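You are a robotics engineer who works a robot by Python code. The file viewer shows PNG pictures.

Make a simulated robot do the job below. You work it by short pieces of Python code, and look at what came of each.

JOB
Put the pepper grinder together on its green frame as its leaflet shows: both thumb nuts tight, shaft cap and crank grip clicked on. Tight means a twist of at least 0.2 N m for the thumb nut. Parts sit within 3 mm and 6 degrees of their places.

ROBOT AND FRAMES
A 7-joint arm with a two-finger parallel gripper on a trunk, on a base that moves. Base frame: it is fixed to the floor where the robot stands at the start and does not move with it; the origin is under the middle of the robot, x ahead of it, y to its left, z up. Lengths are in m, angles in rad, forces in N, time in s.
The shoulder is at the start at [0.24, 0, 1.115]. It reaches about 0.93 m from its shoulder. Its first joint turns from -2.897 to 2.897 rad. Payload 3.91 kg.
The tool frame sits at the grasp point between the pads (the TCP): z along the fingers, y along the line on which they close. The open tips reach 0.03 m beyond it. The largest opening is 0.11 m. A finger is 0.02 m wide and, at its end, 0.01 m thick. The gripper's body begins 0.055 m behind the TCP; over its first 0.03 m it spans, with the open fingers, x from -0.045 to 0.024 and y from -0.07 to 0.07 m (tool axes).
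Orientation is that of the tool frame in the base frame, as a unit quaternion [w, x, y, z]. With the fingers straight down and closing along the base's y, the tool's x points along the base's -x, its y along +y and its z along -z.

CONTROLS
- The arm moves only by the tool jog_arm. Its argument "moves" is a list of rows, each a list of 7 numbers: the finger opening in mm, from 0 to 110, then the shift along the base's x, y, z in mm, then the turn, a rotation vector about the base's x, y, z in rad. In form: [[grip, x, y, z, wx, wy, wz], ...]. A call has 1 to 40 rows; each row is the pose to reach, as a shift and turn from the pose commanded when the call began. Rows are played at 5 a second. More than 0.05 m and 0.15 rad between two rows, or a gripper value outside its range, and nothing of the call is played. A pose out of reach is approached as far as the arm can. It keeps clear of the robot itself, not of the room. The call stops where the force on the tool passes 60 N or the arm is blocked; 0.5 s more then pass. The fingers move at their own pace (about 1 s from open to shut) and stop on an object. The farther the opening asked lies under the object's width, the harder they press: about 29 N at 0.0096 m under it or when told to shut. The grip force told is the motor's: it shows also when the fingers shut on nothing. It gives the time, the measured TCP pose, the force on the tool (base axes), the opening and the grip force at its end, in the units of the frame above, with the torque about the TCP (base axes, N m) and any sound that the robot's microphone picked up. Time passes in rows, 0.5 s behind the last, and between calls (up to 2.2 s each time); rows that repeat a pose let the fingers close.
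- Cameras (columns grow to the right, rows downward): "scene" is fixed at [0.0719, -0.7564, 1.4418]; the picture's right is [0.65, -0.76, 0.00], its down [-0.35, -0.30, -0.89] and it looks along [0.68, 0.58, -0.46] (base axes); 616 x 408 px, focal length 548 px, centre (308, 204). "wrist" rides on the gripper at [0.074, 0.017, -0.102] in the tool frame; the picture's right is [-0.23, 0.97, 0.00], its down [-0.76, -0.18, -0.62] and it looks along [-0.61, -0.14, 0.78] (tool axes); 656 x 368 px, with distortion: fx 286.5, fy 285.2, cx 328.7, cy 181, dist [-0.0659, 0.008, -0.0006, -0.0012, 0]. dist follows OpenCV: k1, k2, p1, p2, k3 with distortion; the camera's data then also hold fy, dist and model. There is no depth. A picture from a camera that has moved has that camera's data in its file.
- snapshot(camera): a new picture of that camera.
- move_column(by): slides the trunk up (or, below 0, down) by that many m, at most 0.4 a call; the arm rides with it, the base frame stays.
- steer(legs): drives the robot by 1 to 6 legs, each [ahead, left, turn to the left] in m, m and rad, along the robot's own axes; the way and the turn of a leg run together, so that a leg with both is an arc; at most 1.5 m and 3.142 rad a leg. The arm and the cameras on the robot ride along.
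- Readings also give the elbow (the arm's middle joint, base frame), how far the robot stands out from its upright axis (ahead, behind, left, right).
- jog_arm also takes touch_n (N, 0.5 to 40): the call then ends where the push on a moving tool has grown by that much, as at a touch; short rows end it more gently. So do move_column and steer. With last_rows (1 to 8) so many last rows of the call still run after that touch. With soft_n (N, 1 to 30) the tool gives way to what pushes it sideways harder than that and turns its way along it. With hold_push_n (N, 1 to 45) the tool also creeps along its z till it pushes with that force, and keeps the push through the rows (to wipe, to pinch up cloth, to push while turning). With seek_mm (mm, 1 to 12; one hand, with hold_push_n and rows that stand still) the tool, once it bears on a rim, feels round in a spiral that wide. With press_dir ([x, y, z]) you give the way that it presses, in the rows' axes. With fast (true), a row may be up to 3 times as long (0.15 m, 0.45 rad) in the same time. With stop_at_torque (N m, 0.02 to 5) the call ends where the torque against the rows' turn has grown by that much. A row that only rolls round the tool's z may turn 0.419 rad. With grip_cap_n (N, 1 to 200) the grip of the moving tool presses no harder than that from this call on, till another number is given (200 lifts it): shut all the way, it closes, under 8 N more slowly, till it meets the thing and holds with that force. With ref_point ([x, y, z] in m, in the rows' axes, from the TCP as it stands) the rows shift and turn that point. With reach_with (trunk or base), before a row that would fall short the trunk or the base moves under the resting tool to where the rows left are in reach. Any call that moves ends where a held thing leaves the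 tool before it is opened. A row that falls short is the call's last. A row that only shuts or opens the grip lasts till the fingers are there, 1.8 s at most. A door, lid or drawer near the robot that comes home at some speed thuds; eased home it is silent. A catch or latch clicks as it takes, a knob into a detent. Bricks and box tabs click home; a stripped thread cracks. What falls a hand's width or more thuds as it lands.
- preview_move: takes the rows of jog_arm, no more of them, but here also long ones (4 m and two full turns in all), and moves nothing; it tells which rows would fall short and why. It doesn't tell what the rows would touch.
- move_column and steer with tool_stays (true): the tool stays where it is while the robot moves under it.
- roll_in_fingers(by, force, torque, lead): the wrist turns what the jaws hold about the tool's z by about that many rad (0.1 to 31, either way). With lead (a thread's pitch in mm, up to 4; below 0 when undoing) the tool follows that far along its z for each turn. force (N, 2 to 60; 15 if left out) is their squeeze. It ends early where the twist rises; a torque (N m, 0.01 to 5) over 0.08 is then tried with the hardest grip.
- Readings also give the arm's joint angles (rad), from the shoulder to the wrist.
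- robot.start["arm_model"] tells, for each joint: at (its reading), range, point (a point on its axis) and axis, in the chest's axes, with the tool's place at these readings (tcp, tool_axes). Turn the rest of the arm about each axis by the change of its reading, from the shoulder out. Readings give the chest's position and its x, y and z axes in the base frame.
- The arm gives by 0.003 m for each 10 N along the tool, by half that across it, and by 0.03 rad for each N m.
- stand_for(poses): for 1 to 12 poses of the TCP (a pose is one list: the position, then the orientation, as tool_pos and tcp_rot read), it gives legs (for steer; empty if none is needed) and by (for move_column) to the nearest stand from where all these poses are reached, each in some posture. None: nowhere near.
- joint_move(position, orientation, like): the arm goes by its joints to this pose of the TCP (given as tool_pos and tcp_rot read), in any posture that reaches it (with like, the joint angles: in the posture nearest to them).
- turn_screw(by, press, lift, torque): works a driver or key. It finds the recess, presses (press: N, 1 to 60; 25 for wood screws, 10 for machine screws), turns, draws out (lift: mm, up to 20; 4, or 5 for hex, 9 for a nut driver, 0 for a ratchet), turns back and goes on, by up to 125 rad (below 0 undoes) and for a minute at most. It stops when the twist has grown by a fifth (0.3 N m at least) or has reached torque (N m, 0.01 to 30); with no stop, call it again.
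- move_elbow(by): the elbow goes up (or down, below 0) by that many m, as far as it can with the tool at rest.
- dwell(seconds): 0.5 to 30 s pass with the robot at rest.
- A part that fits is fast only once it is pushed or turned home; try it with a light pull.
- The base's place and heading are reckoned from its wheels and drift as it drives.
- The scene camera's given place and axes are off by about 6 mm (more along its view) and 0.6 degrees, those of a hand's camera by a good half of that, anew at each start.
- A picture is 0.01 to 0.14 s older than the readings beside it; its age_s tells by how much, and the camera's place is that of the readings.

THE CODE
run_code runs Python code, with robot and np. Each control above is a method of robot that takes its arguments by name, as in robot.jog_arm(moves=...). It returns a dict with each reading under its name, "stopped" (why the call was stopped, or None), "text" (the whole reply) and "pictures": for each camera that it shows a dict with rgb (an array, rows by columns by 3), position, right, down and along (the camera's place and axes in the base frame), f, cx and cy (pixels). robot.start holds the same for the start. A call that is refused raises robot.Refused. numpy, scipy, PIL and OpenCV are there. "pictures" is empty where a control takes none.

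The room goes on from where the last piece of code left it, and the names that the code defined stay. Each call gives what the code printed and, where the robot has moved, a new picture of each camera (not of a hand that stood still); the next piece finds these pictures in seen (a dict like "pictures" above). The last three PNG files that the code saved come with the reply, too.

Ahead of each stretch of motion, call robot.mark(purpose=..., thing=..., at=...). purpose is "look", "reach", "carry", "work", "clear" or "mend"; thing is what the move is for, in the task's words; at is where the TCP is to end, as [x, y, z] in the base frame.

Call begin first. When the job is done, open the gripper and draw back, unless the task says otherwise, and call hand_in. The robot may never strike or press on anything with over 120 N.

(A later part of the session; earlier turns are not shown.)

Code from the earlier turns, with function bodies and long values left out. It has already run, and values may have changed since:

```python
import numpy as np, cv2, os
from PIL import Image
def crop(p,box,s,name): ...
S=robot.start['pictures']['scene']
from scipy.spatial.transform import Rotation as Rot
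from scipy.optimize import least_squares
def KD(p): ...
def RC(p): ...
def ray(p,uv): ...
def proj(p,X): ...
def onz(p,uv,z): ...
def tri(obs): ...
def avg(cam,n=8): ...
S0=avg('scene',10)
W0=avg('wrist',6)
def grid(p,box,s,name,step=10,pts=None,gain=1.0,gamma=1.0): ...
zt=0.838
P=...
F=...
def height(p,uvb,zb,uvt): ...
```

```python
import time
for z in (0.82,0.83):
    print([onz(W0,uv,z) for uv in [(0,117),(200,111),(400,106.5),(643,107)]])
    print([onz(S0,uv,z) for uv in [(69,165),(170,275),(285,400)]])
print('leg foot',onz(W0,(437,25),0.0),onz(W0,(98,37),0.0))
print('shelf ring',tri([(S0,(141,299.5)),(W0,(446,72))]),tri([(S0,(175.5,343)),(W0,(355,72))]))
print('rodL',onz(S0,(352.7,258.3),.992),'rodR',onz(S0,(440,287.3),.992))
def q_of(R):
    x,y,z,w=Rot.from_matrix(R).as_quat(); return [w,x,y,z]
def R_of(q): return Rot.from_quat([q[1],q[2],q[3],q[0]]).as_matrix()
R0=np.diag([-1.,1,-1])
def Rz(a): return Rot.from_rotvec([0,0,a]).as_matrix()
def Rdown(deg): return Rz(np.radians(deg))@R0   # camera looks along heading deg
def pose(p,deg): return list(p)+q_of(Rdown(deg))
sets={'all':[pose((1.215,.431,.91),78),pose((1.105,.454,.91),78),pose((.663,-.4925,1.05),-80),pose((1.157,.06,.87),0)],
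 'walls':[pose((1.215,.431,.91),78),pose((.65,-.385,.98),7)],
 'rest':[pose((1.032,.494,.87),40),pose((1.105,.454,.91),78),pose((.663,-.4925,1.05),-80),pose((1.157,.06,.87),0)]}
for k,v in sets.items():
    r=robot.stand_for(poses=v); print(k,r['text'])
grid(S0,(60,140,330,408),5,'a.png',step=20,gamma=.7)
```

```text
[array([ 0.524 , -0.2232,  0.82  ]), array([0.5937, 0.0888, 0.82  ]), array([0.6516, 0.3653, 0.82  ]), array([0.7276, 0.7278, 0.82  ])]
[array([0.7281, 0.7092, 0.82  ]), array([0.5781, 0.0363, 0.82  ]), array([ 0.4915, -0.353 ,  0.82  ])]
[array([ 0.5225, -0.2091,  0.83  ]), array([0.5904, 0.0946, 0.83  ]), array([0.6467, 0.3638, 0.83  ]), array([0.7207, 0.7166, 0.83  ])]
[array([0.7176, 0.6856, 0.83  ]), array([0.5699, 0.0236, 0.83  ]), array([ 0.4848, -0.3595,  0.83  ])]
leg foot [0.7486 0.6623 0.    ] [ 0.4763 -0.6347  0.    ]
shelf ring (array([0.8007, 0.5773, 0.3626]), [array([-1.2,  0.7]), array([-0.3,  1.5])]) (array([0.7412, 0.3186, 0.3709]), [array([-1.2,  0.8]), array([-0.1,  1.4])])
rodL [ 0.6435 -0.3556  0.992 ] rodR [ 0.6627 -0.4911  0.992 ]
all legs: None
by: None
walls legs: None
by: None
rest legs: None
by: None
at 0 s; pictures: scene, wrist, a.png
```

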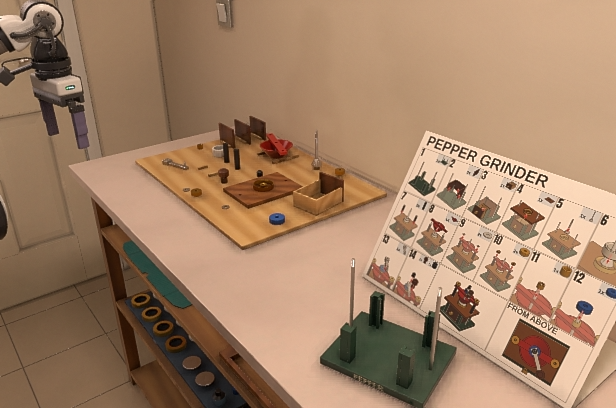

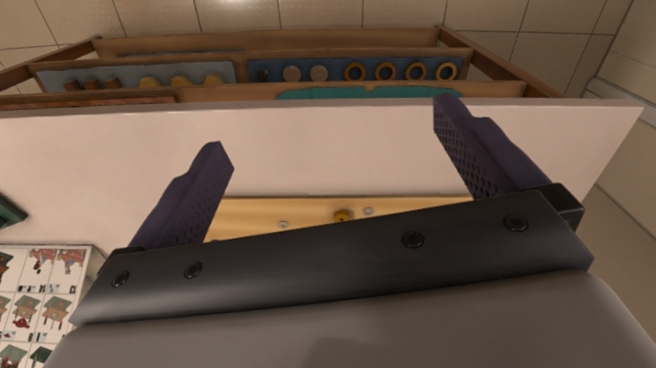

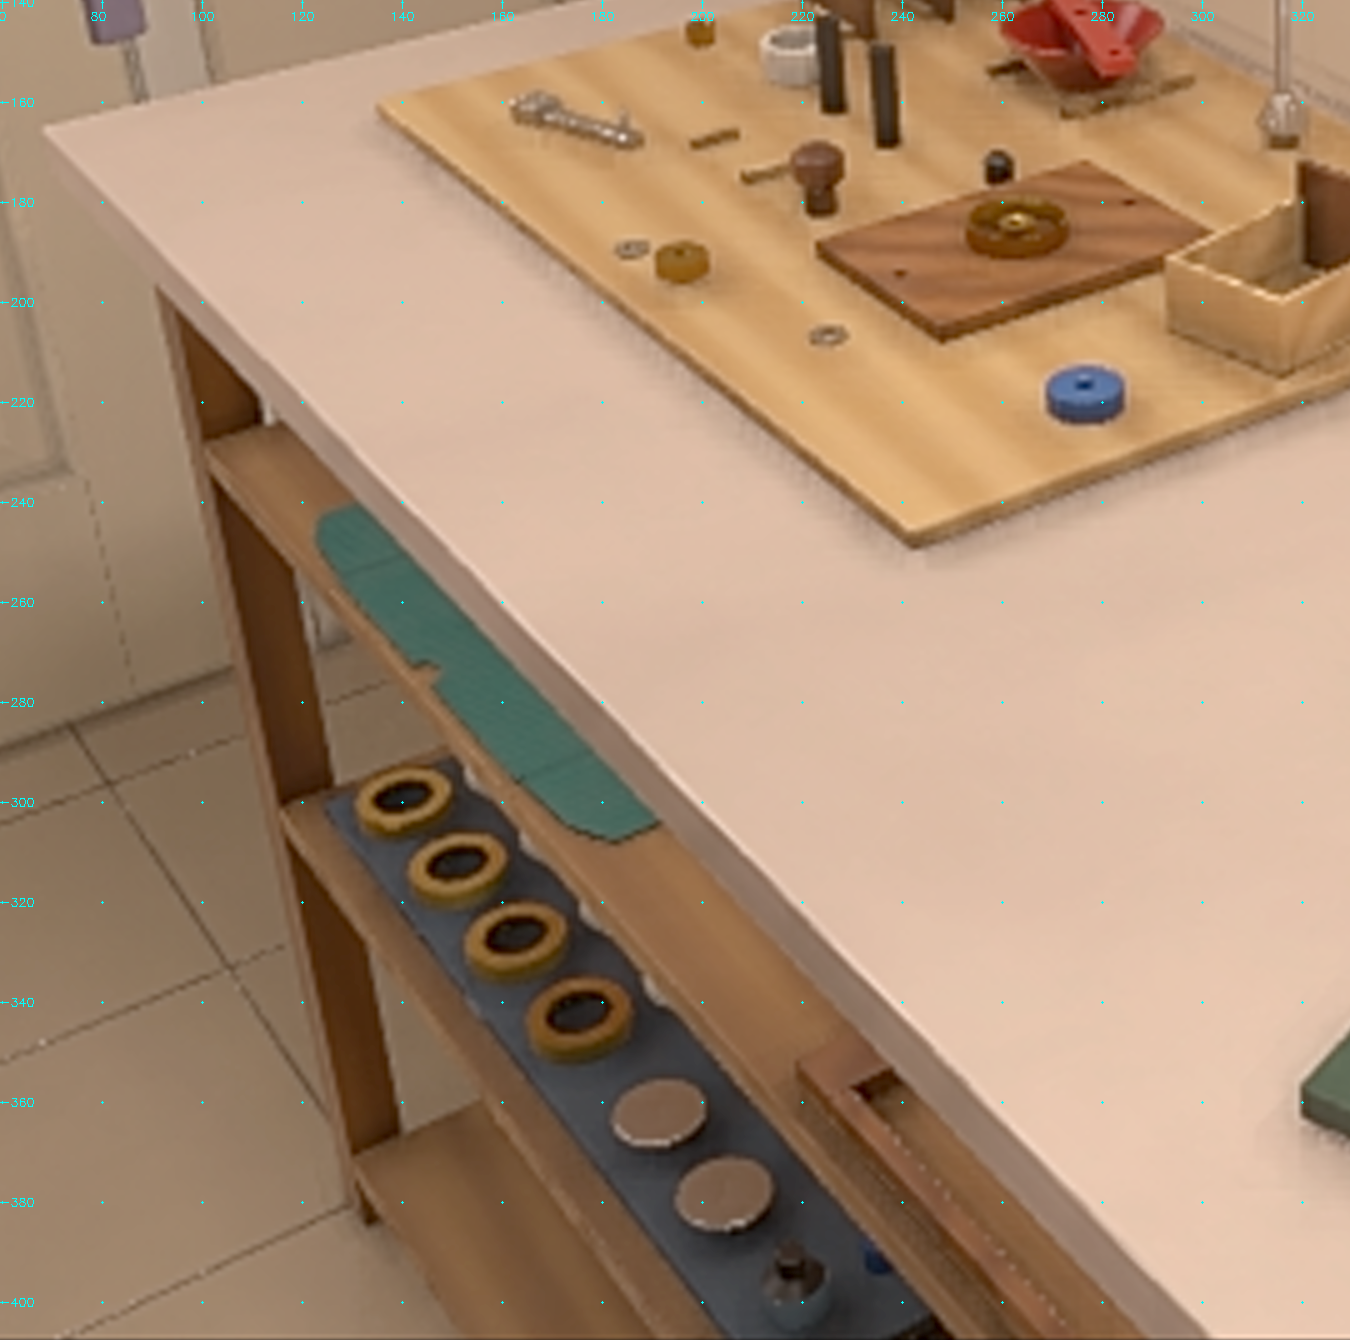

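```python
AM=robot.start['arm_model']
qa=np.array(AM['at']);pts_=np.array(AM['point']);ax_=np.array(AM['axis']);ax_/=np.linalg.norm(ax_,axis=1)[:,None]
rng=np.array(AM['range']); tcp0=np.array(AM['tcp']); TA=np.array(AM['tool_axes']).T
def fk(q,full=False):
    R=np.eye(3);t=np.zeros(3);P=[];A=[]
    for i in range(7):
        P.append(R@pts_[i]+t);A.append(R@ax_[i])
        Ri=Rot.from_rotvec(ax_[i]*(q[i]-qa[i])).as_matrix()
        t=t+R@(pts_[i]-Ri@pts_[i]);R=R@Ri
    if full: return R@tcp0+t,R@TA,np.array(P),np.array(A)
    return R@tcp0+t,R@TA
for q4 in (0.035,0.11,0.3,0.5,0.7,1.0):
    q=qa.copy();q[3]=q4;_,_,Pj,_=fk(q,True);print(q4,np.linalg.norm(Pj[5]-Pj[1]))
sets={'wall3':[pose((1.215,.431,.91),78)],'wall3b':[pose((1.215,.431,.91),-102)],'wall1':[pose((1.105,.454,.91),78)],'frame':[pose((.663,-.4925,1.05),0),pose((.65,-.385,.98),7)],
 'near':[pose((.663,-.4925,1.05),0),pose((.95,.14,.87),0)],
 'mid':[pose((.663,-.4925,1.05),-40),pose((1.14,.13,.93),0)],
 'mid2':[pose((.663,-.4925,1.05),-40),pose((1.134,.272,.89),0)],
 'mid3':[pose((.663,-.4925,1.05),-40),pose((1.032,.494,.87),0)]}
for k,v in sets.items():
    r=robot.stand_for(poses=v); print(k,r['text'].replace('\n',' '))
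```

```text
0.035 0.7212118829531573
0.11 0.7228763382294299
0.3 0.722542240398924
0.5 0.715151976429581
0.7 0.7006161503098463
1.0 0.6657513680720651
wall3 legs: [[0.3, 0.375, 0.0]] by: 0.0
wall3b legs: [[0.3, 0.375, 0.0]] by: 0.0
wall1 legs: [[0.3, 0.375, 0.0]] by: 0.0
frame legs: [[0.075, -0.075, 0.0]] by: 0.0
near legs: [[0.15, 0.0, 0.0]] by: 0.0
mid legs: [[0.225, 0.075, 0.0]] by: 0.0
mid2 legs: [[0.225, 0.15, 0.0]] by: 0.0
mid3 legs: [[0.225, 0.15, 0.0]] by: 0.0
at 0 s; pictures: scene, wrist
```

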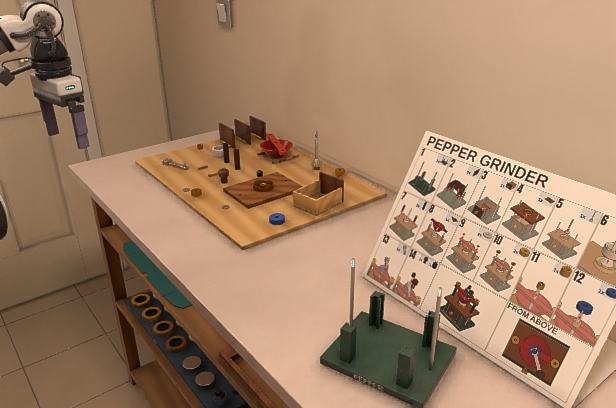

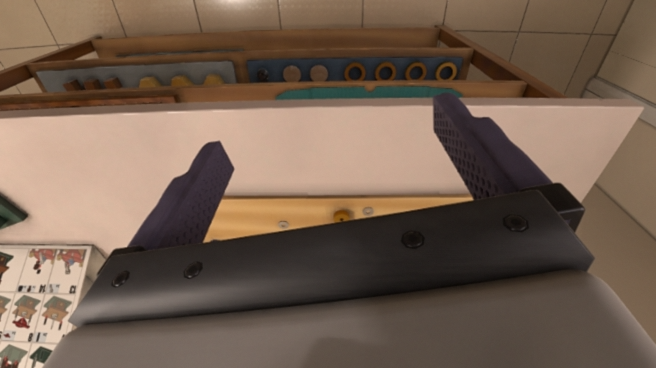

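```python
zf=.84
C4=np.array([onz(S0,F[k],zf) for k in('fl','fr','br','bl')]);fc=C4.mean(0)
e=(C4[2]-C4[1])+(C4[3]-C4[0]); a1=np.arctan2(e[1],e[0]); e=(C4[0]-C4[1])+(C4[3]-C4[2]); a2=np.arctan2(e[1],e[0])-np.pi/2
fa=(a1+a2)/2;print(fc,np.degrees([a1,a2]))
def tof(X): return (Rz(fa).T@(X-fc))*1000
for k,uv in dict(FL1=(339.7,359),FL2=(349,363),FL3=(355,356.5),FR1=(396,384),FR2=(406.5,388),FR3=(412,380),BL1=(368.7,325.2),BL2=(378,328.8),BL3=(382,324),BR1=(422,346),rod=(430,368.5),c=F['fl'],c2=F['br']).items(): print(k,tof(onz(S0,uv,zf)).round(1))
grid(S0,(335,285,395,370),16,'a.png',step=5,gamma=.55)
grid(S0,(390,300,450,395),15,'b.png',step=5,gamma=.55)
# leaflet unwarp by plane fit
src=np.float32([(423,148),(366.5,274.5),(565,402.3),(593.5,346.5)])
grid(S0,(425,140,560,245),10,'c.png',step=0,gamma=.9)
```

```text
[ 0.6555 -0.4238  0.84  ] [7.013 7.526]
FL1 [-55.6  56.5   0. ]
FL2 [-55.2  40.2   0. ]
FL3 [-37.7  39.4   0. ]
FR1 [-54.9 -38.5   0. ]
FR2 [-53.6 -54.5   0. ]
FR3 [-34.7 -54.8   0. ]
BL1 [40.2 56.3  0. ]
BL2 [40.5 39.1  0. ]
BL3 [55.2 39.   0. ]
BR1 [ 41.8 -38.4   0. ]
rod [  2.  -68.1   0. ]
c [-67.6  84.9   0. ]
c2 [ 68.2 -85.    0. ]
at 0 s; pictures: a.png, b.png, c.png
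```

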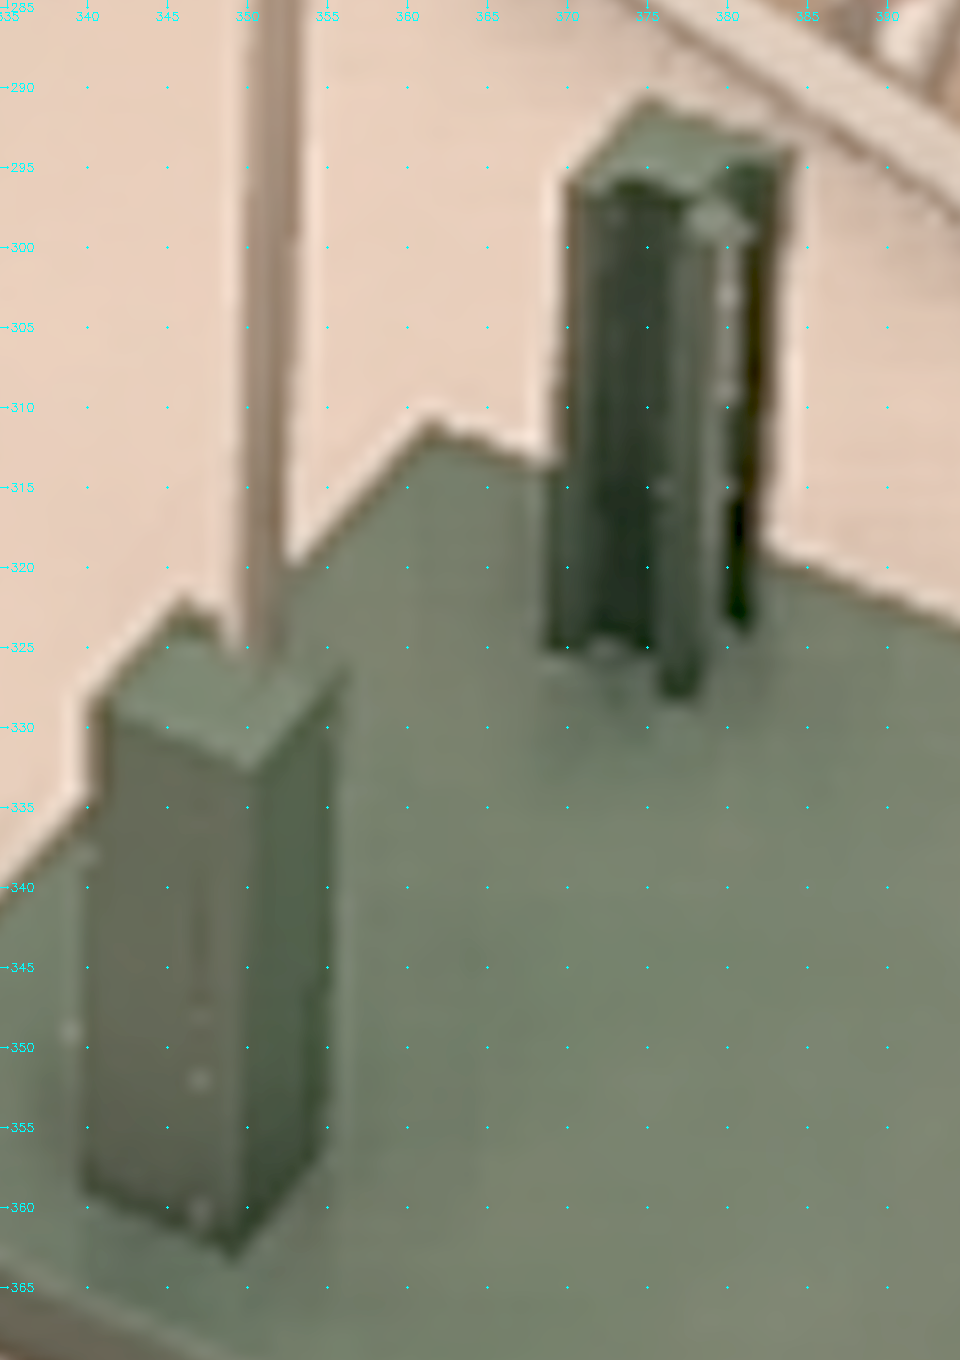

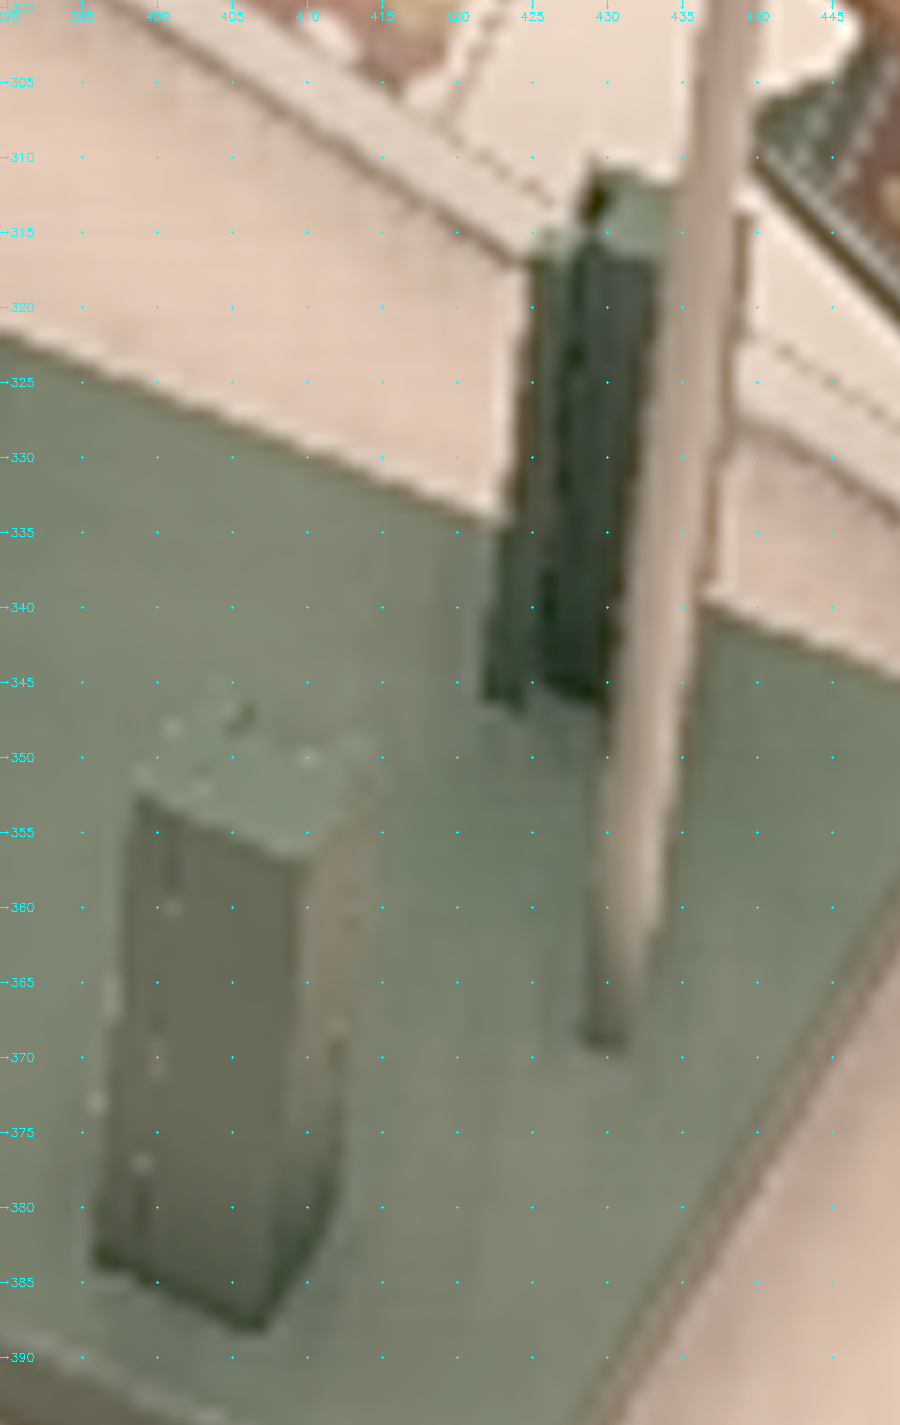

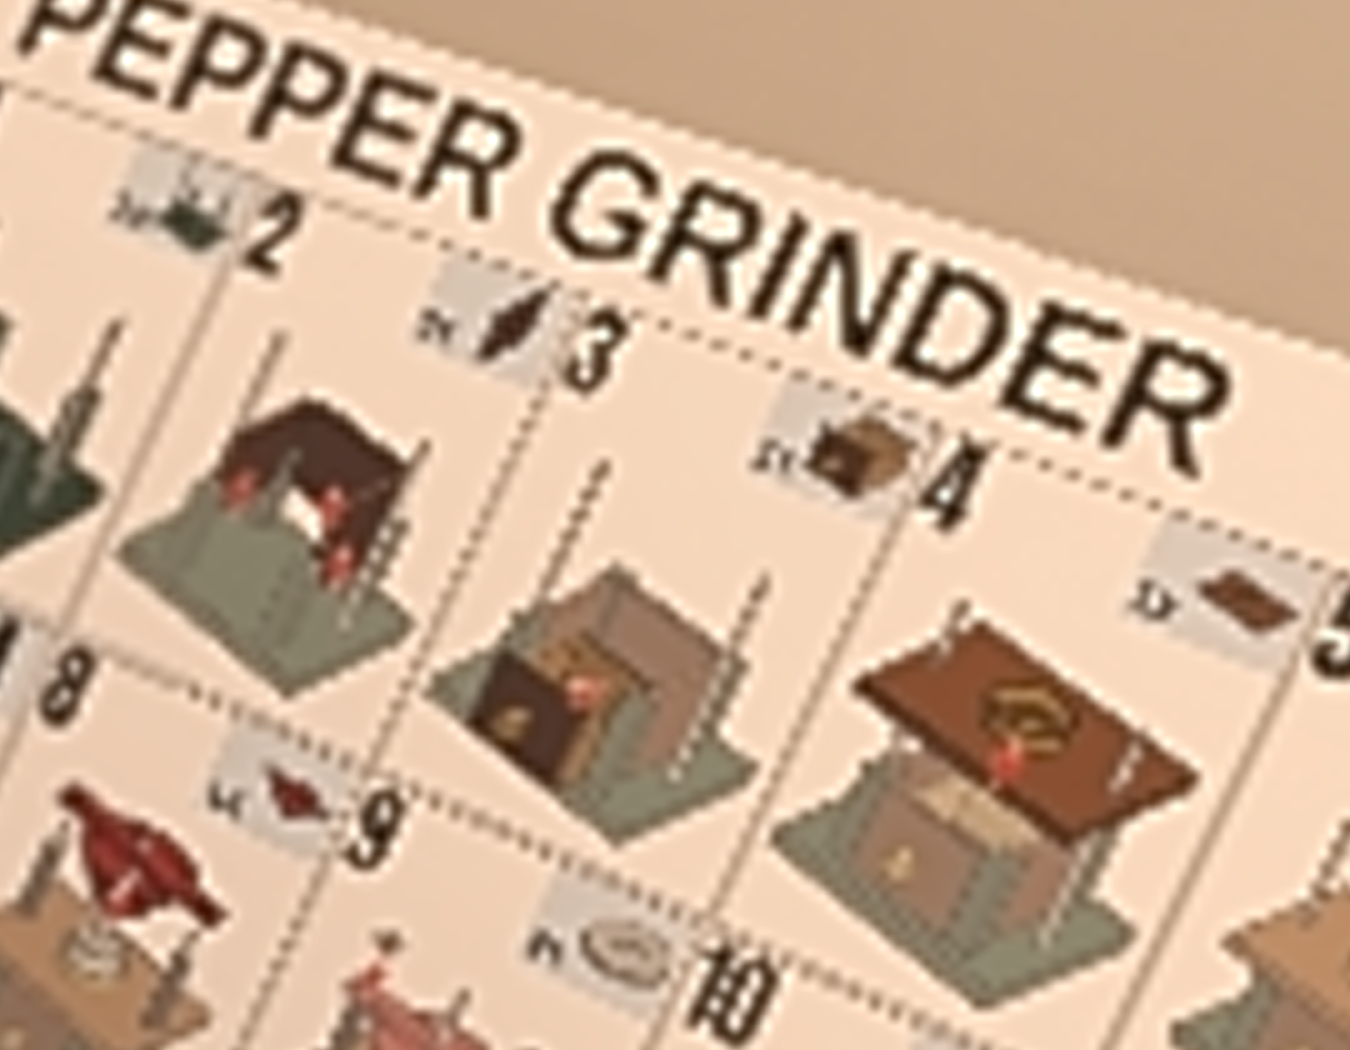

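```python
TH=np.radians(-11.9)
def dl(X): return (Rz(TH).T@np.array(X,float))
def xy(d,l,z): return Rz(TH)@np.array([d,l,z],float)
for uv in [(298,146),(345,168),(389,190.5),(283,134),(389,184.5)]:
    print(uv,dl(onz(S0,uv,.828)))
print('tray',[dl(onz(S0,P[k],.836)) for k in('trayA','trayB','trayC')])
print('leaflet foot',onz(S0,(363,277),.828),onz(S0,(571,407),.828),tof(onz(S0,(363,277),.828)),tof(onz(S0,(571,407),.828)))
print('leaflet top',tri([(S0,(363,276)),(W0,(92,245))]))
for k in P: print(k,dl(onz(S0,P[k],.836)).round(3),end='; ')
grid(S0,(200,90,420,220),6,'a.png',step=20,gamma=1.3,gain=1.2)
r=robot.snapshot(camera='wrist');print(r.keys());print(r['text']);print({k:v for k,v in r['pictures']['wrist'].items() if k!='rgb'})
```

```text
(298, 146) [1.1653 0.547  0.828 ]
(345, 168) [1.1687 0.3307 0.828 ]
(389, 190.5) [1.1633 0.1525 0.828 ]
(283, 134) [1.1905 0.6627 0.828 ]
(389, 184.5) [1.189  0.1783 0.828 ]
tray [array([0.7166, 0.7225, 0.836 ]), array([0.7155, 0.1387, 0.836 ]), array([1.1348, 0.1354, 0.836 ])]
leaflet foot [ 0.8112 -0.2643  0.828 ] [ 0.7412 -0.676   0.828 ] [174.6189 138.5281 -12.    ] [  53.126  -260.9612  -12.    ]
leaflet top (array([ 0.8006, -0.2711,  0.8388]), [array([-0.1,  0.1]), array([-0. ,  0.1])])
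trayA [0.717 0.722 0.836]; trayB [0.715 0.139 0.836]; trayC [1.135 0.135 0.836]; wall1a [0.989 0.716 0.836]; wall1b [0.993 0.638 0.836]; wall2a [1.043 0.714 0.836]; wall2b [1.046 0.634 0.836]; wall3a [1.1   0.716 0.836]; wall3b [1.105 0.638 0.836]; bush [0.91  0.701 0.836]; ring [0.928 0.617 0.836]; sp1 [0.92  0.557 0.836]; sp2 [0.918 0.496 0.836]; hub [0.78  0.651 0.836]; pin [0.806 0.587 0.836]; grip [0.846 0.444 0.836]; cap [0.943 0.422 0.836]; wa1 [0.746 0.46  0.836]; wa2 [0.777 0.316 0.836]; nut1 [0.754 0.421 0.836]; nut2 [1.122 0.3   0.836]; blue [0.836 0.185 0.836]; shaft [1.093 0.366 0.836]; hopper [1.056 0.504 0.836]; deckA [0.817 0.397 0.836]; deckB [0.817 0.277 0.836]; deckC [0.985 0.287 0.836]; drA [0.908 0.221 0.836]; drB [0.924 0.151 0.836]; drC [1.02  0.168 0.836]; dict_keys(['stopped', 'text', 'taken', 'pictures'])
taken
{'position': array([0.4678, 0.3059, 1.1955]), 'right': array([ 0.226 ,  0.9741, -0.0007]), 'down': array([ 0.7618, -0.1763,  0.6234]), 'along': array([ 0.6072, -0.1414, -0.7819]), 'f': 286.5, 'cx': 328.7, 'cy': 181.0, 'fy': 285.2, 'dist': array([-0.0659,  0.008 , -0.0006, -0.0012,  0.    ]), 'model': 'radial', 'age_s': 0.04}
at 0 s; pictures: a.png
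```

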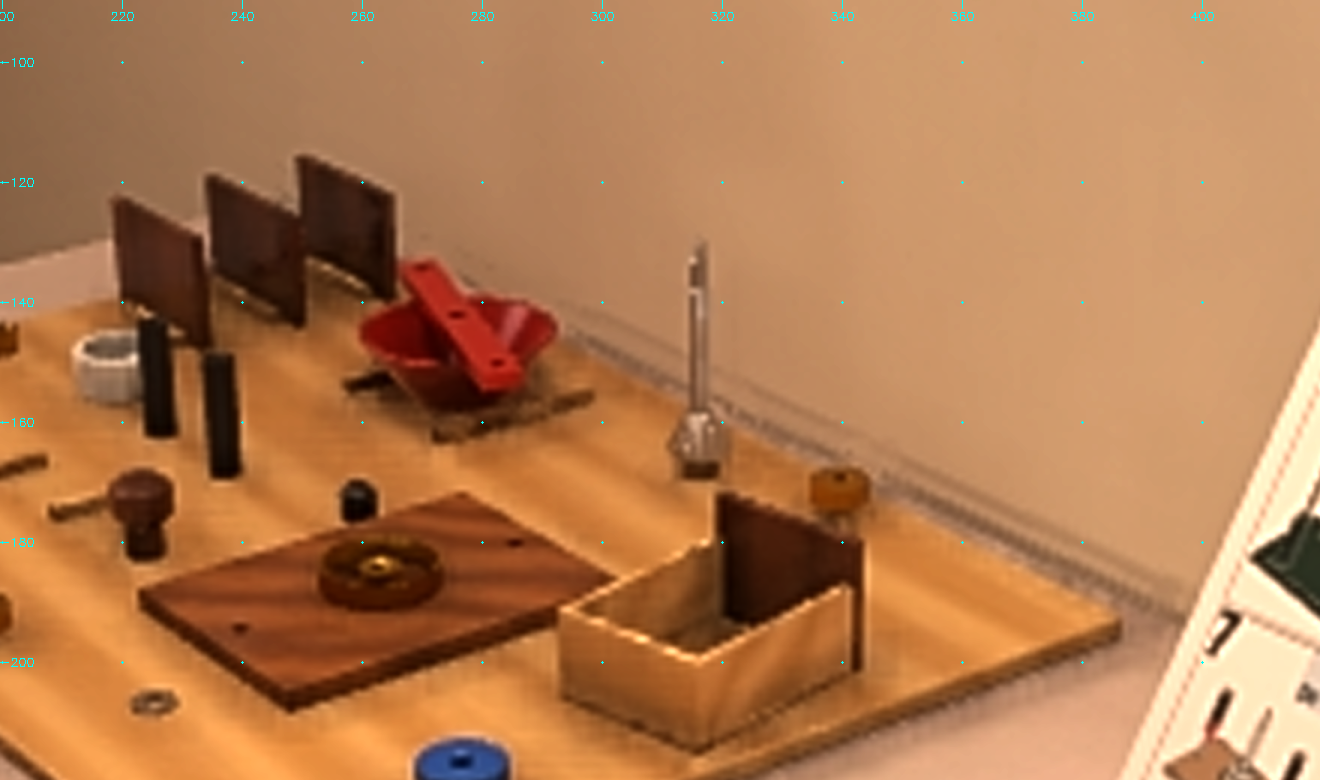

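```python
Rt=R_of(robot.start['tcp_rot']);pt=np.array(robot.start['tool_pos'])
print(Rt.T@(W0['position']-pt), RC(W0)@Rt)
grid(W0,(60,120,260,340),6,'a.png',step=10,gamma=.55)
grid(W0,(410,80,610,290),6,'b.png',step=10,gamma=.55)
grid(S0,(0,0,120,160),8,'c.png',step=10,gamma=.7)
```

```text
[ 0.0733  0.0192 -0.1016] [[-0.2279  0.9737  0.0007]
 [-0.7614 -0.1778 -0.6234]
 [-0.6069 -0.1426  0.7819]]
at 0 s; pictures: a.png, b.png, c.png
```

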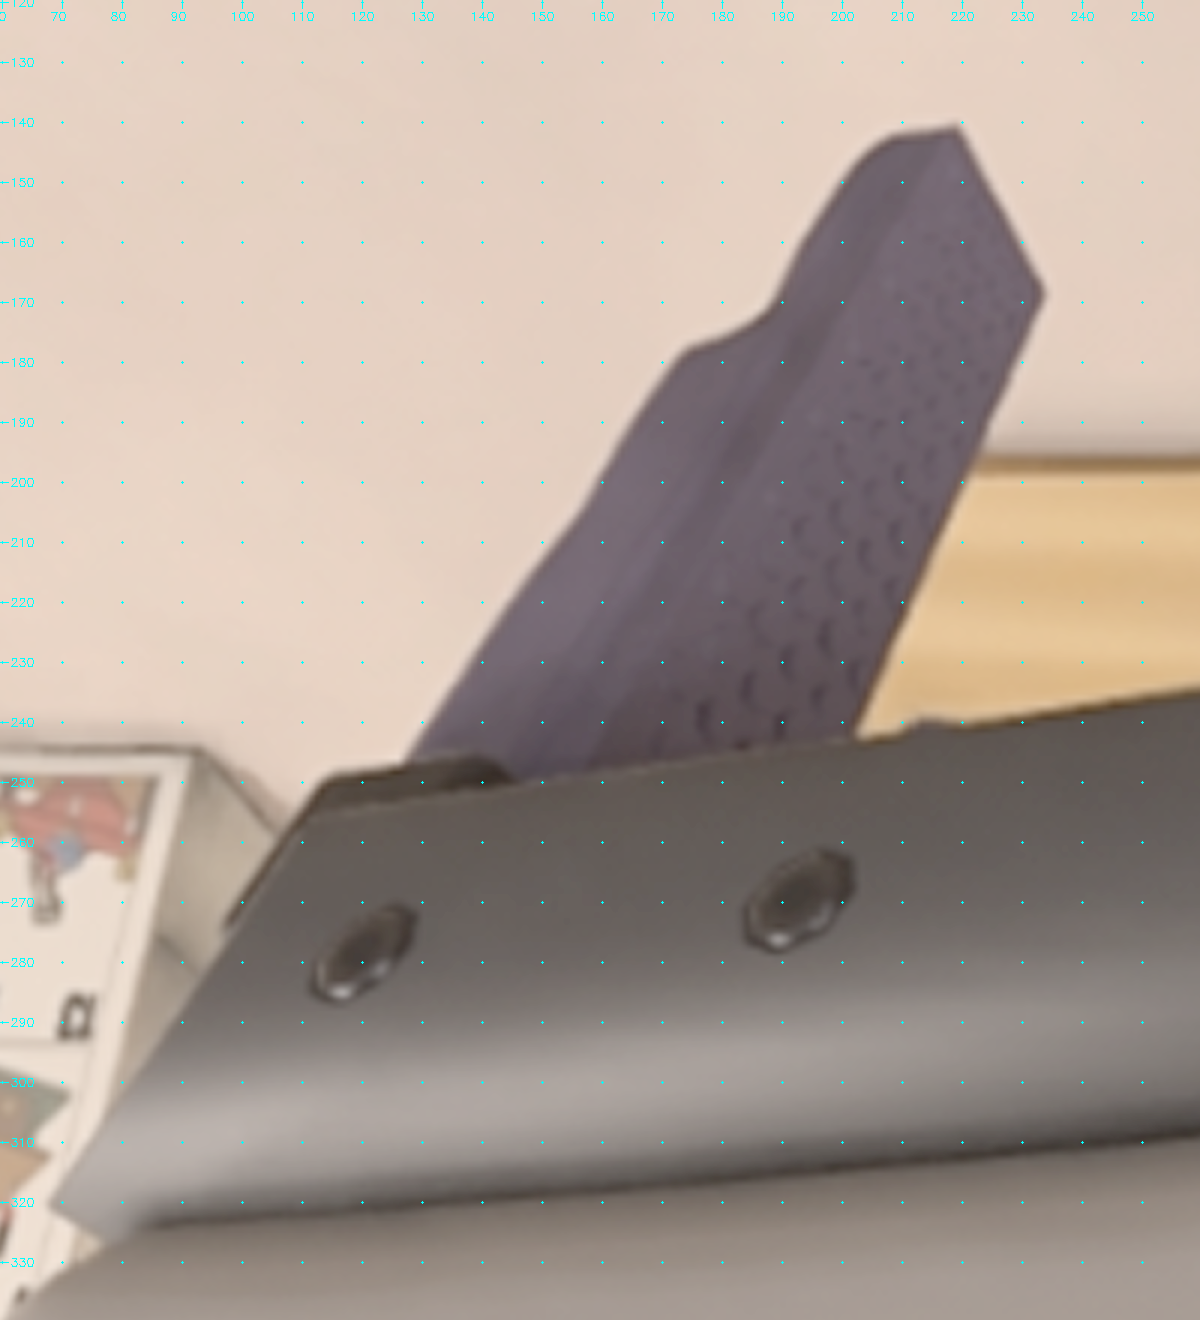

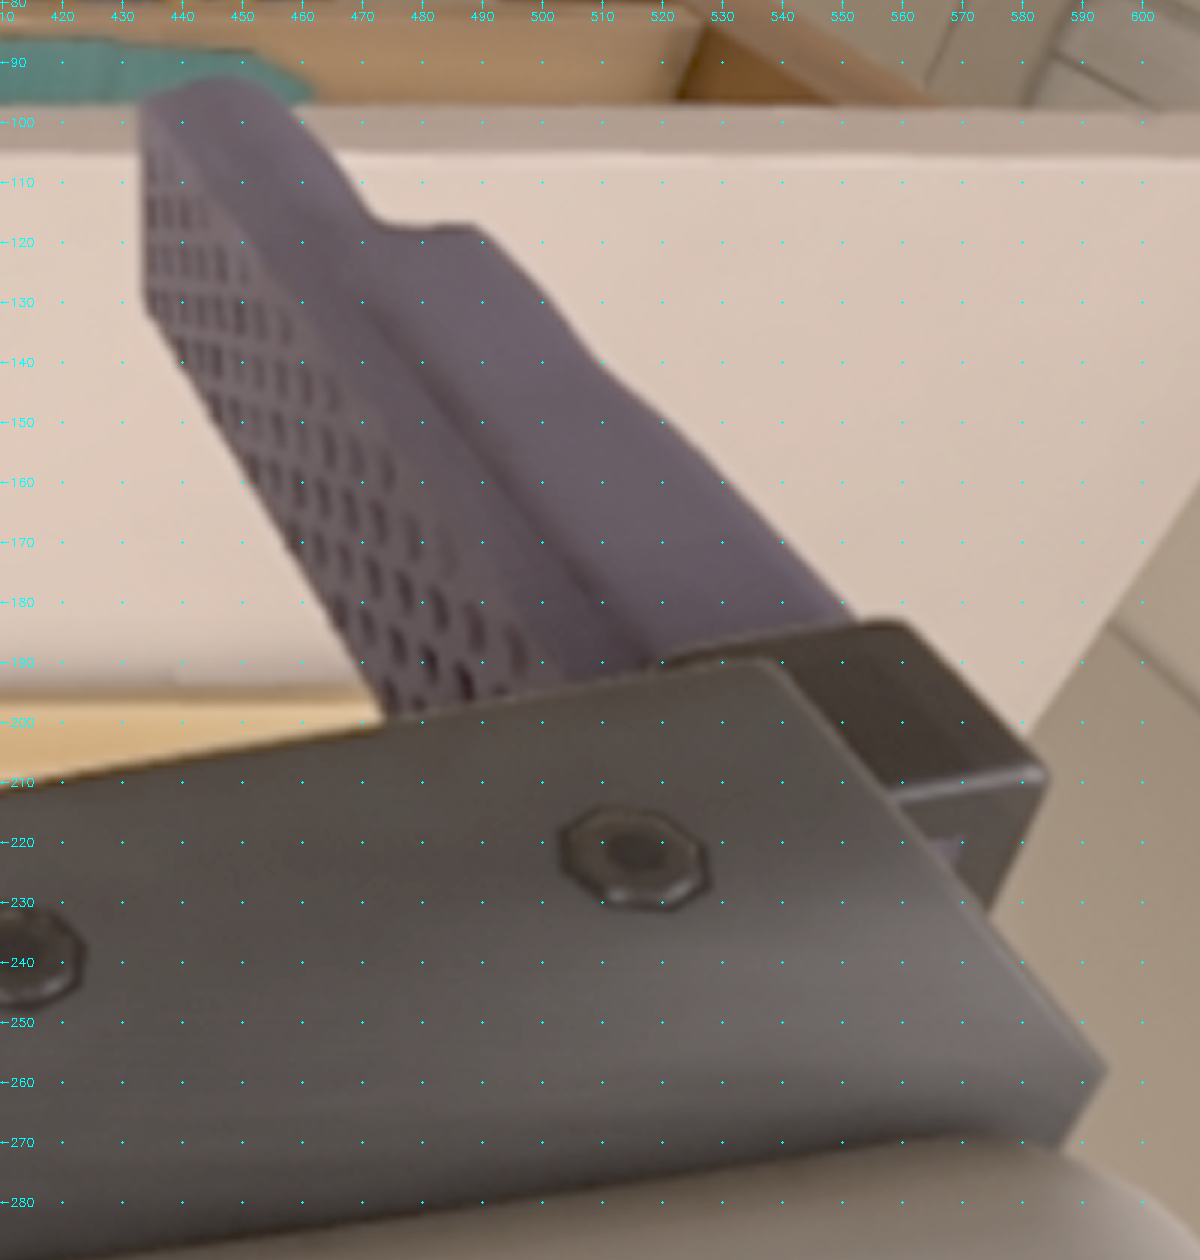

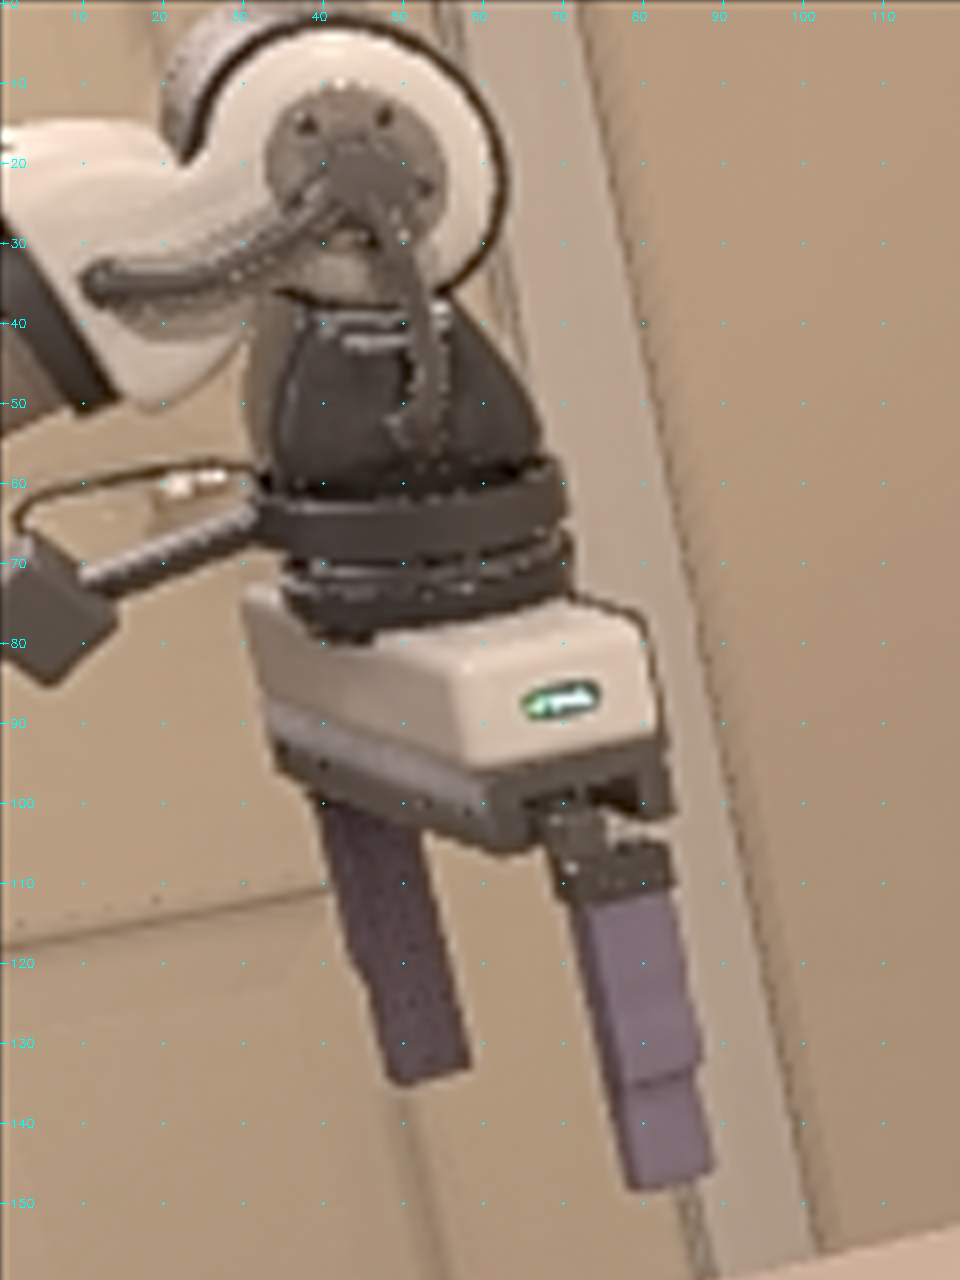

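```python
Rc_nom=RC(W0)@Rt   # rows: cam axes in tool
tc_nom=np.array([0.074,0.017,-0.102])
def toolcam(tc,Rc):
    p={k:W0[k] for k in('f','fy','cx','cy','dist')};p.update(position=np.array(tc),right=Rc[0],down=Rc[1],along=Rc[2]);return p
T=toolcam(tc_nom,Rc_nom)
tipX=np.array([[.01,-.055,.03],[-.01,-.055,.03],[.01,.055,.03],[-.01,.055,.03]]);tipU=np.array([(219.3,140.5),(233.8,168.5),(433,96.5),(433.5,130.5)])
print(proj(T,tipX)-tipU)
def onplane(p,uv,axis,val):
    o,d=ray(p,uv);return o+d*(val-o[axis])/d[axis]
for uv,s in zip(tipU,[-1,-1,1,1]): print(onplane(T,uv,1,s*.055),onplane(T,uv,2,.03))
r=least_squares(lambda t:(proj(toolcam(t,Rc_nom),tipX)-tipU).ravel(),tc_nom);print(r.x,r.fun)
for uv in [(111,255),(539,190),(68,320),(594,258)]: print('body',onplane(T,uv,0,.024))
for uv in [(207,142),(188,171),(173,179),(156,205),(128,246),(452,93),(472,116),(489,117.5),(509,140),(552,183),(560,183),(584,208)]: print('finger',onplane(T,uv,0,.01))
for uv in [(202.5,242)]: print(onplane(T,uv,1,-.055))
for uv in [(473.5,199)]: print(onplane(T,uv,1,.055))
```

```text
[[6.0069 1.9485]
 [6.7408 2.9485]
 [2.3275 1.5922]
 [2.1699 2.9403]]
[ 0.0141 -0.055   0.0253] [ 0.0119 -0.0576  0.03  ]
[-0.004  -0.055   0.0248] [-0.0071 -0.0579  0.03  ]
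[0.0092 0.055  0.034 ] [0.0111 0.0539 0.03  ]
[-0.0104  0.055   0.034 ] [-0.008   0.0539  0.03  ]
[ 0.0712  0.0188 -0.1002] [-0.3467 -0.1184  1.0813  1.5164 -0.3376 -1.716  -0.2582  0.5918]
body [ 0.024  -0.0589 -0.0536]
body [ 0.024   0.0539 -0.0548]
body [ 0.024  -0.0586 -0.0729]
body [ 0.024   0.0536 -0.0734]
finger [ 0.01   -0.068   0.0356]
finger [ 0.01   -0.0683  0.0083]
finger [ 0.01   -0.0745  0.0038]
finger [ 0.01   -0.0742 -0.0145]
finger [ 0.01   -0.0746 -0.0367]
finger [0.01   0.0637 0.0319]
finger [0.01   0.0635 0.0066]
finger [0.01   0.0689 0.0029]
finger [ 0.01    0.0683 -0.0149]
finger [ 0.01    0.069  -0.0397]
finger [ 0.01    0.071  -0.0402]
finger [ 0.01    0.071  -0.0508]
[-0.0043 -0.055  -0.0265]
[-0.0105  0.055  -0.0209]
at 0 s; pictures: none, as the robot has not moved
```

```python
import pickle
def Ry(a): return Rot.from_rotvec([0,a,0]).as_matrix()
def Rhl(h,lean=0.): return Rz(np.radians(h))@R0@Ry(np.radians(lean))
class St: pass
C=St(); C.p=np.array([0.5422,0.2878,1.0938]); C.R=Rhl(0); C.h=0.; C.lean=0.; C.g=110.; C.last=robot.start
LOG=[];V={}
def brief(r):
    keep=[l for l in r['text'].split('\n') if not l.startswith(('elbow','stands out','chest axes','trunk travel','tcp_rot'))]
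    Rm=R_of(r['tcp_rot'])
    print(' | '.join(keep)); print('  cmd',C.p,'h',round(C.h,2),'meas-cmd mm',((np.array(r['tool_pos'])-C.p)*1e3).round(1),'rot deg',np.degrees(Rot.from_matrix(Rm@C.R.T).as_rotvec()).round(2))
def sync(r):
    C.p=np.array(r['tool_pos'],float); C.R=R_of(r['tcp_rot'])
    y=C.R[:,1]; h=np.degrees(np.arctan2(y[1],y[0]))-90; C.h=C.h+((h-C.h+180)%360-180)
def W(p,h=None,lean=None,g=None,r=0.03): return dict(p=np.array(p,float),h=h,lean=lean,g=g,r=r)
def plan(wps,v=0.042,w=7.5,ease=True):
    cur=np.r_[C.p,C.h,C.lean,C.g];Q=[cur];rad=[0]
    for k in wps:
        q=Q[-1].copy();q[:3]=k['p']
        for i,n in((3,'h'),(4,'lean'),(5,'g')):
            if k[n] is not None:q[i]=k[n]
        Q.append(q);rad.append(k['r'])
    D=[Q[0]]
    def line(a,b):
        for t in np.linspace(0,1,60)[1:]:D.append(a+(b-a)*t)
    for i in range(1,len(Q)):
        if i<len(Q)-1 and rad[i]>0:
            l1=np.linalg.norm(Q[i][:3]-Q[i-1][:3])+1e-9;l2=np.linalg.norm(Q[i+1][:3]-Q[i][:3])+1e-9
            a=Q[i]+(Q[i-1]-Q[i])*min(.5,rad[i]/l1);b=Q[i]+(Q[i+1]-Q[i])*min(.5,rad[i]/l2)
            line(D[-1].copy(),a)
            for t in np.linspace(0,1,30)[1:]:D.append((1-t)**2*a+2*t*(1-t)*Q[i]+t*t*b)
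        else: line(D[-1].copy(),Q[i])
    D=np.array(D);dd=np.diff(D,axis=0)
    ds=np.maximum.reduce([np.linalg.norm(dd[:,:3],axis=1)/v,np.hypot(dd[:,3],dd[:,4])/w,np.abs(dd[:,5])/40])+1e-9
    s=np.r_[0,np.cumsum(ds)];L=s[-1]
    n=max(1,int(np.ceil(L-1e-6)))
    st=np.ones(n)
    if ease and L>0.6:
        for n in range(2,200):
            st=np.minimum(1,np.minimum((np.arange(n)+1)*.4,(n-np.arange(n))*.33))
            if st.sum()>=L:break
    ss=np.cumsum(st)/st.sum()*L
    out=np.array([np.interp(ss,s,D[:,i]) for i in range(6)]).T
    err=Rot.from_matrix(C.R@Rhl(C.h,C.lean).T).as_rotvec()
    return [(q[:3],Rot.from_rotvec(err*(1-t/L)).as_matrix()@Rhl(q[3],q[4]),q[5],q[3],q[4]) for q,t in zip(out,ss)]
def rows_of(ps):
    rows=[];prev=np.zeros(3)
    for p,R,g,_,_ in ps:
        w=Rot.from_matrix(R@C.R.T).as_rotvec();n=np.linalg.norm(w)
        if n>1e-6:
            alt=w*(1-2*np.pi/n)
            if np.linalg.norm(alt-prev)<np.linalg.norm(w-prev):w=alt
        prev=w;rows.append([float(np.clip(g,0,110))]+[float(x) for x in (p-C.p)*1e3]+[float(x) for x in w])
    return rows
def play(ps,quiet=False,**kw):
    while ps:
        ch,ps=ps[:40],ps[40:]
        r=robot.jog_arm(moves=rows_of(ch),**kw);C.last=r
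        C.p,C.R,C.g,C.h,C.lean=ch[-1][0].copy(),ch[-1][1],ch[-1][2],ch[-1][3],ch[-1][4]
        LOG.append((C.p.copy(),C.R.copy(),{k:v for k,v in r.items() if k!='pictures'}))
        if not quiet or r['stopped']: brief(r)
        if r['stopped'] or 'hold_push_n' in kw or 'soft_n' in kw:
            sync(r)
            if r['stopped']: print('STOPPED:',r['stopped']);break
    return r
def go(wps,v=0.042,w=7.5,ease=True,hold=0,quiet=False,**kw):
    if isinstance(wps,dict):wps=[wps]
    ps=plan(wps,v,w,ease);ps+= [ps[-1]]*hold
    return play(ps,quiet,**kw)
def prev(wps,**kw):
    ps=plan(wps,**kw);n=len(ps)
    if n>40: ps=ps[::-1][::2][::-1]
    print(n,'rows:',robot.preview_move(moves=rows_of(ps))['text'])
def grip(g,n=1,**kw): return play([(C.p,C.R,g,C.h,C.lean)]*n,**kw)
def look(name,n=8,scene=False):
    p=avg('wrist',n);r=C.last
    p.update(cp=C.p.copy(),cR=C.R.copy(),mp=np.array(r['tool_pos']),mR=R_of(r['tcp_rot']),q=np.array(r['joint angles']),width=r['width'],chest=np.array(r['chest position']))
    V[name]=p
    print(name,'cam in meas tool',p['mR'].T@(p['position']-p['mp']),'in cmd tool',p['cR'].T@(p['position']-p['cp']))
    if scene: V[name+'_s']=avg('scene',6)
    pickle.dump(V,open('V.pkl','wb'))
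    return p
def mark(purpose,thing,at): robot.mark(purpose=purpose,thing=thing,at=[float(x) for x in at])
look('w0',6,True)
tgt=xy(0.22,0.36,0)[:2];th=TH
M=np.array([[np.sin(th)/th,-(1-np.cos(th))/th],[(1-np.cos(th))/th,np.sin(th)/th]]);ab=np.linalg.solve(M,tgt);print(tgt,ab)
mark('reach','wall panel',xy(0.22+.542,0.36+.288,1.094))
r=robot.steer(legs=[[float(ab[0]),float(ab[1]),float(th)]]);C.last=r;print(r['text']);sync(r)
print(dl(r['robot x, y, heading'][:2]+[0]),C.h)
p=look('a0',8,True);grid(p,(0,0,656,260),2.4,'a.png',step=0)
```

```text
w0 cam in meas tool [ 0.0733  0.0192 -0.1016] in cmd tool [ 0.0744  0.0181 -0.1017]
[0.2895 0.3069] [0.2566 0.3359]
time: 3.2
tool_pos: [0.8847, 0.4667, 1.0947]
tcp_rot: [0.0, 0.111, 0.994, 0.0]
contact_force: [-0.5, -0.2, -0.2]
torque: [0.02, -0.06, -0.03]
width: 0.1099
gripper_force: 0.0
joint angles: [-1.738, 1.672, 1.138, 1.974, -1.848, -1.922, -0.309]
elbow: [0.5825, 0.6062, 1.1699]
trunk travel left (down, up): [-0.63, 0.053]
robot x, y, heading: [0.2923, 0.3039, -0.221]
stands out: [0.587, 0.34, 0.422, 0.34]
chest position: [0.4277, 0.2751, 1.1154]
chest axes: [[0.9755, -0.22, 0.0003], [0.22, 0.9755, 0.0005], [-0.0004, -0.0004, 1.0]]
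[0.2234 0.3576 0.    ] -12.743644807589305
a0 cam in meas tool [ 0.0749  0.017  -0.1005] in cmd tool [ 0.0749  0.017  -0.1005]
at 3 s; pictures: scene, wrist, a.png
```

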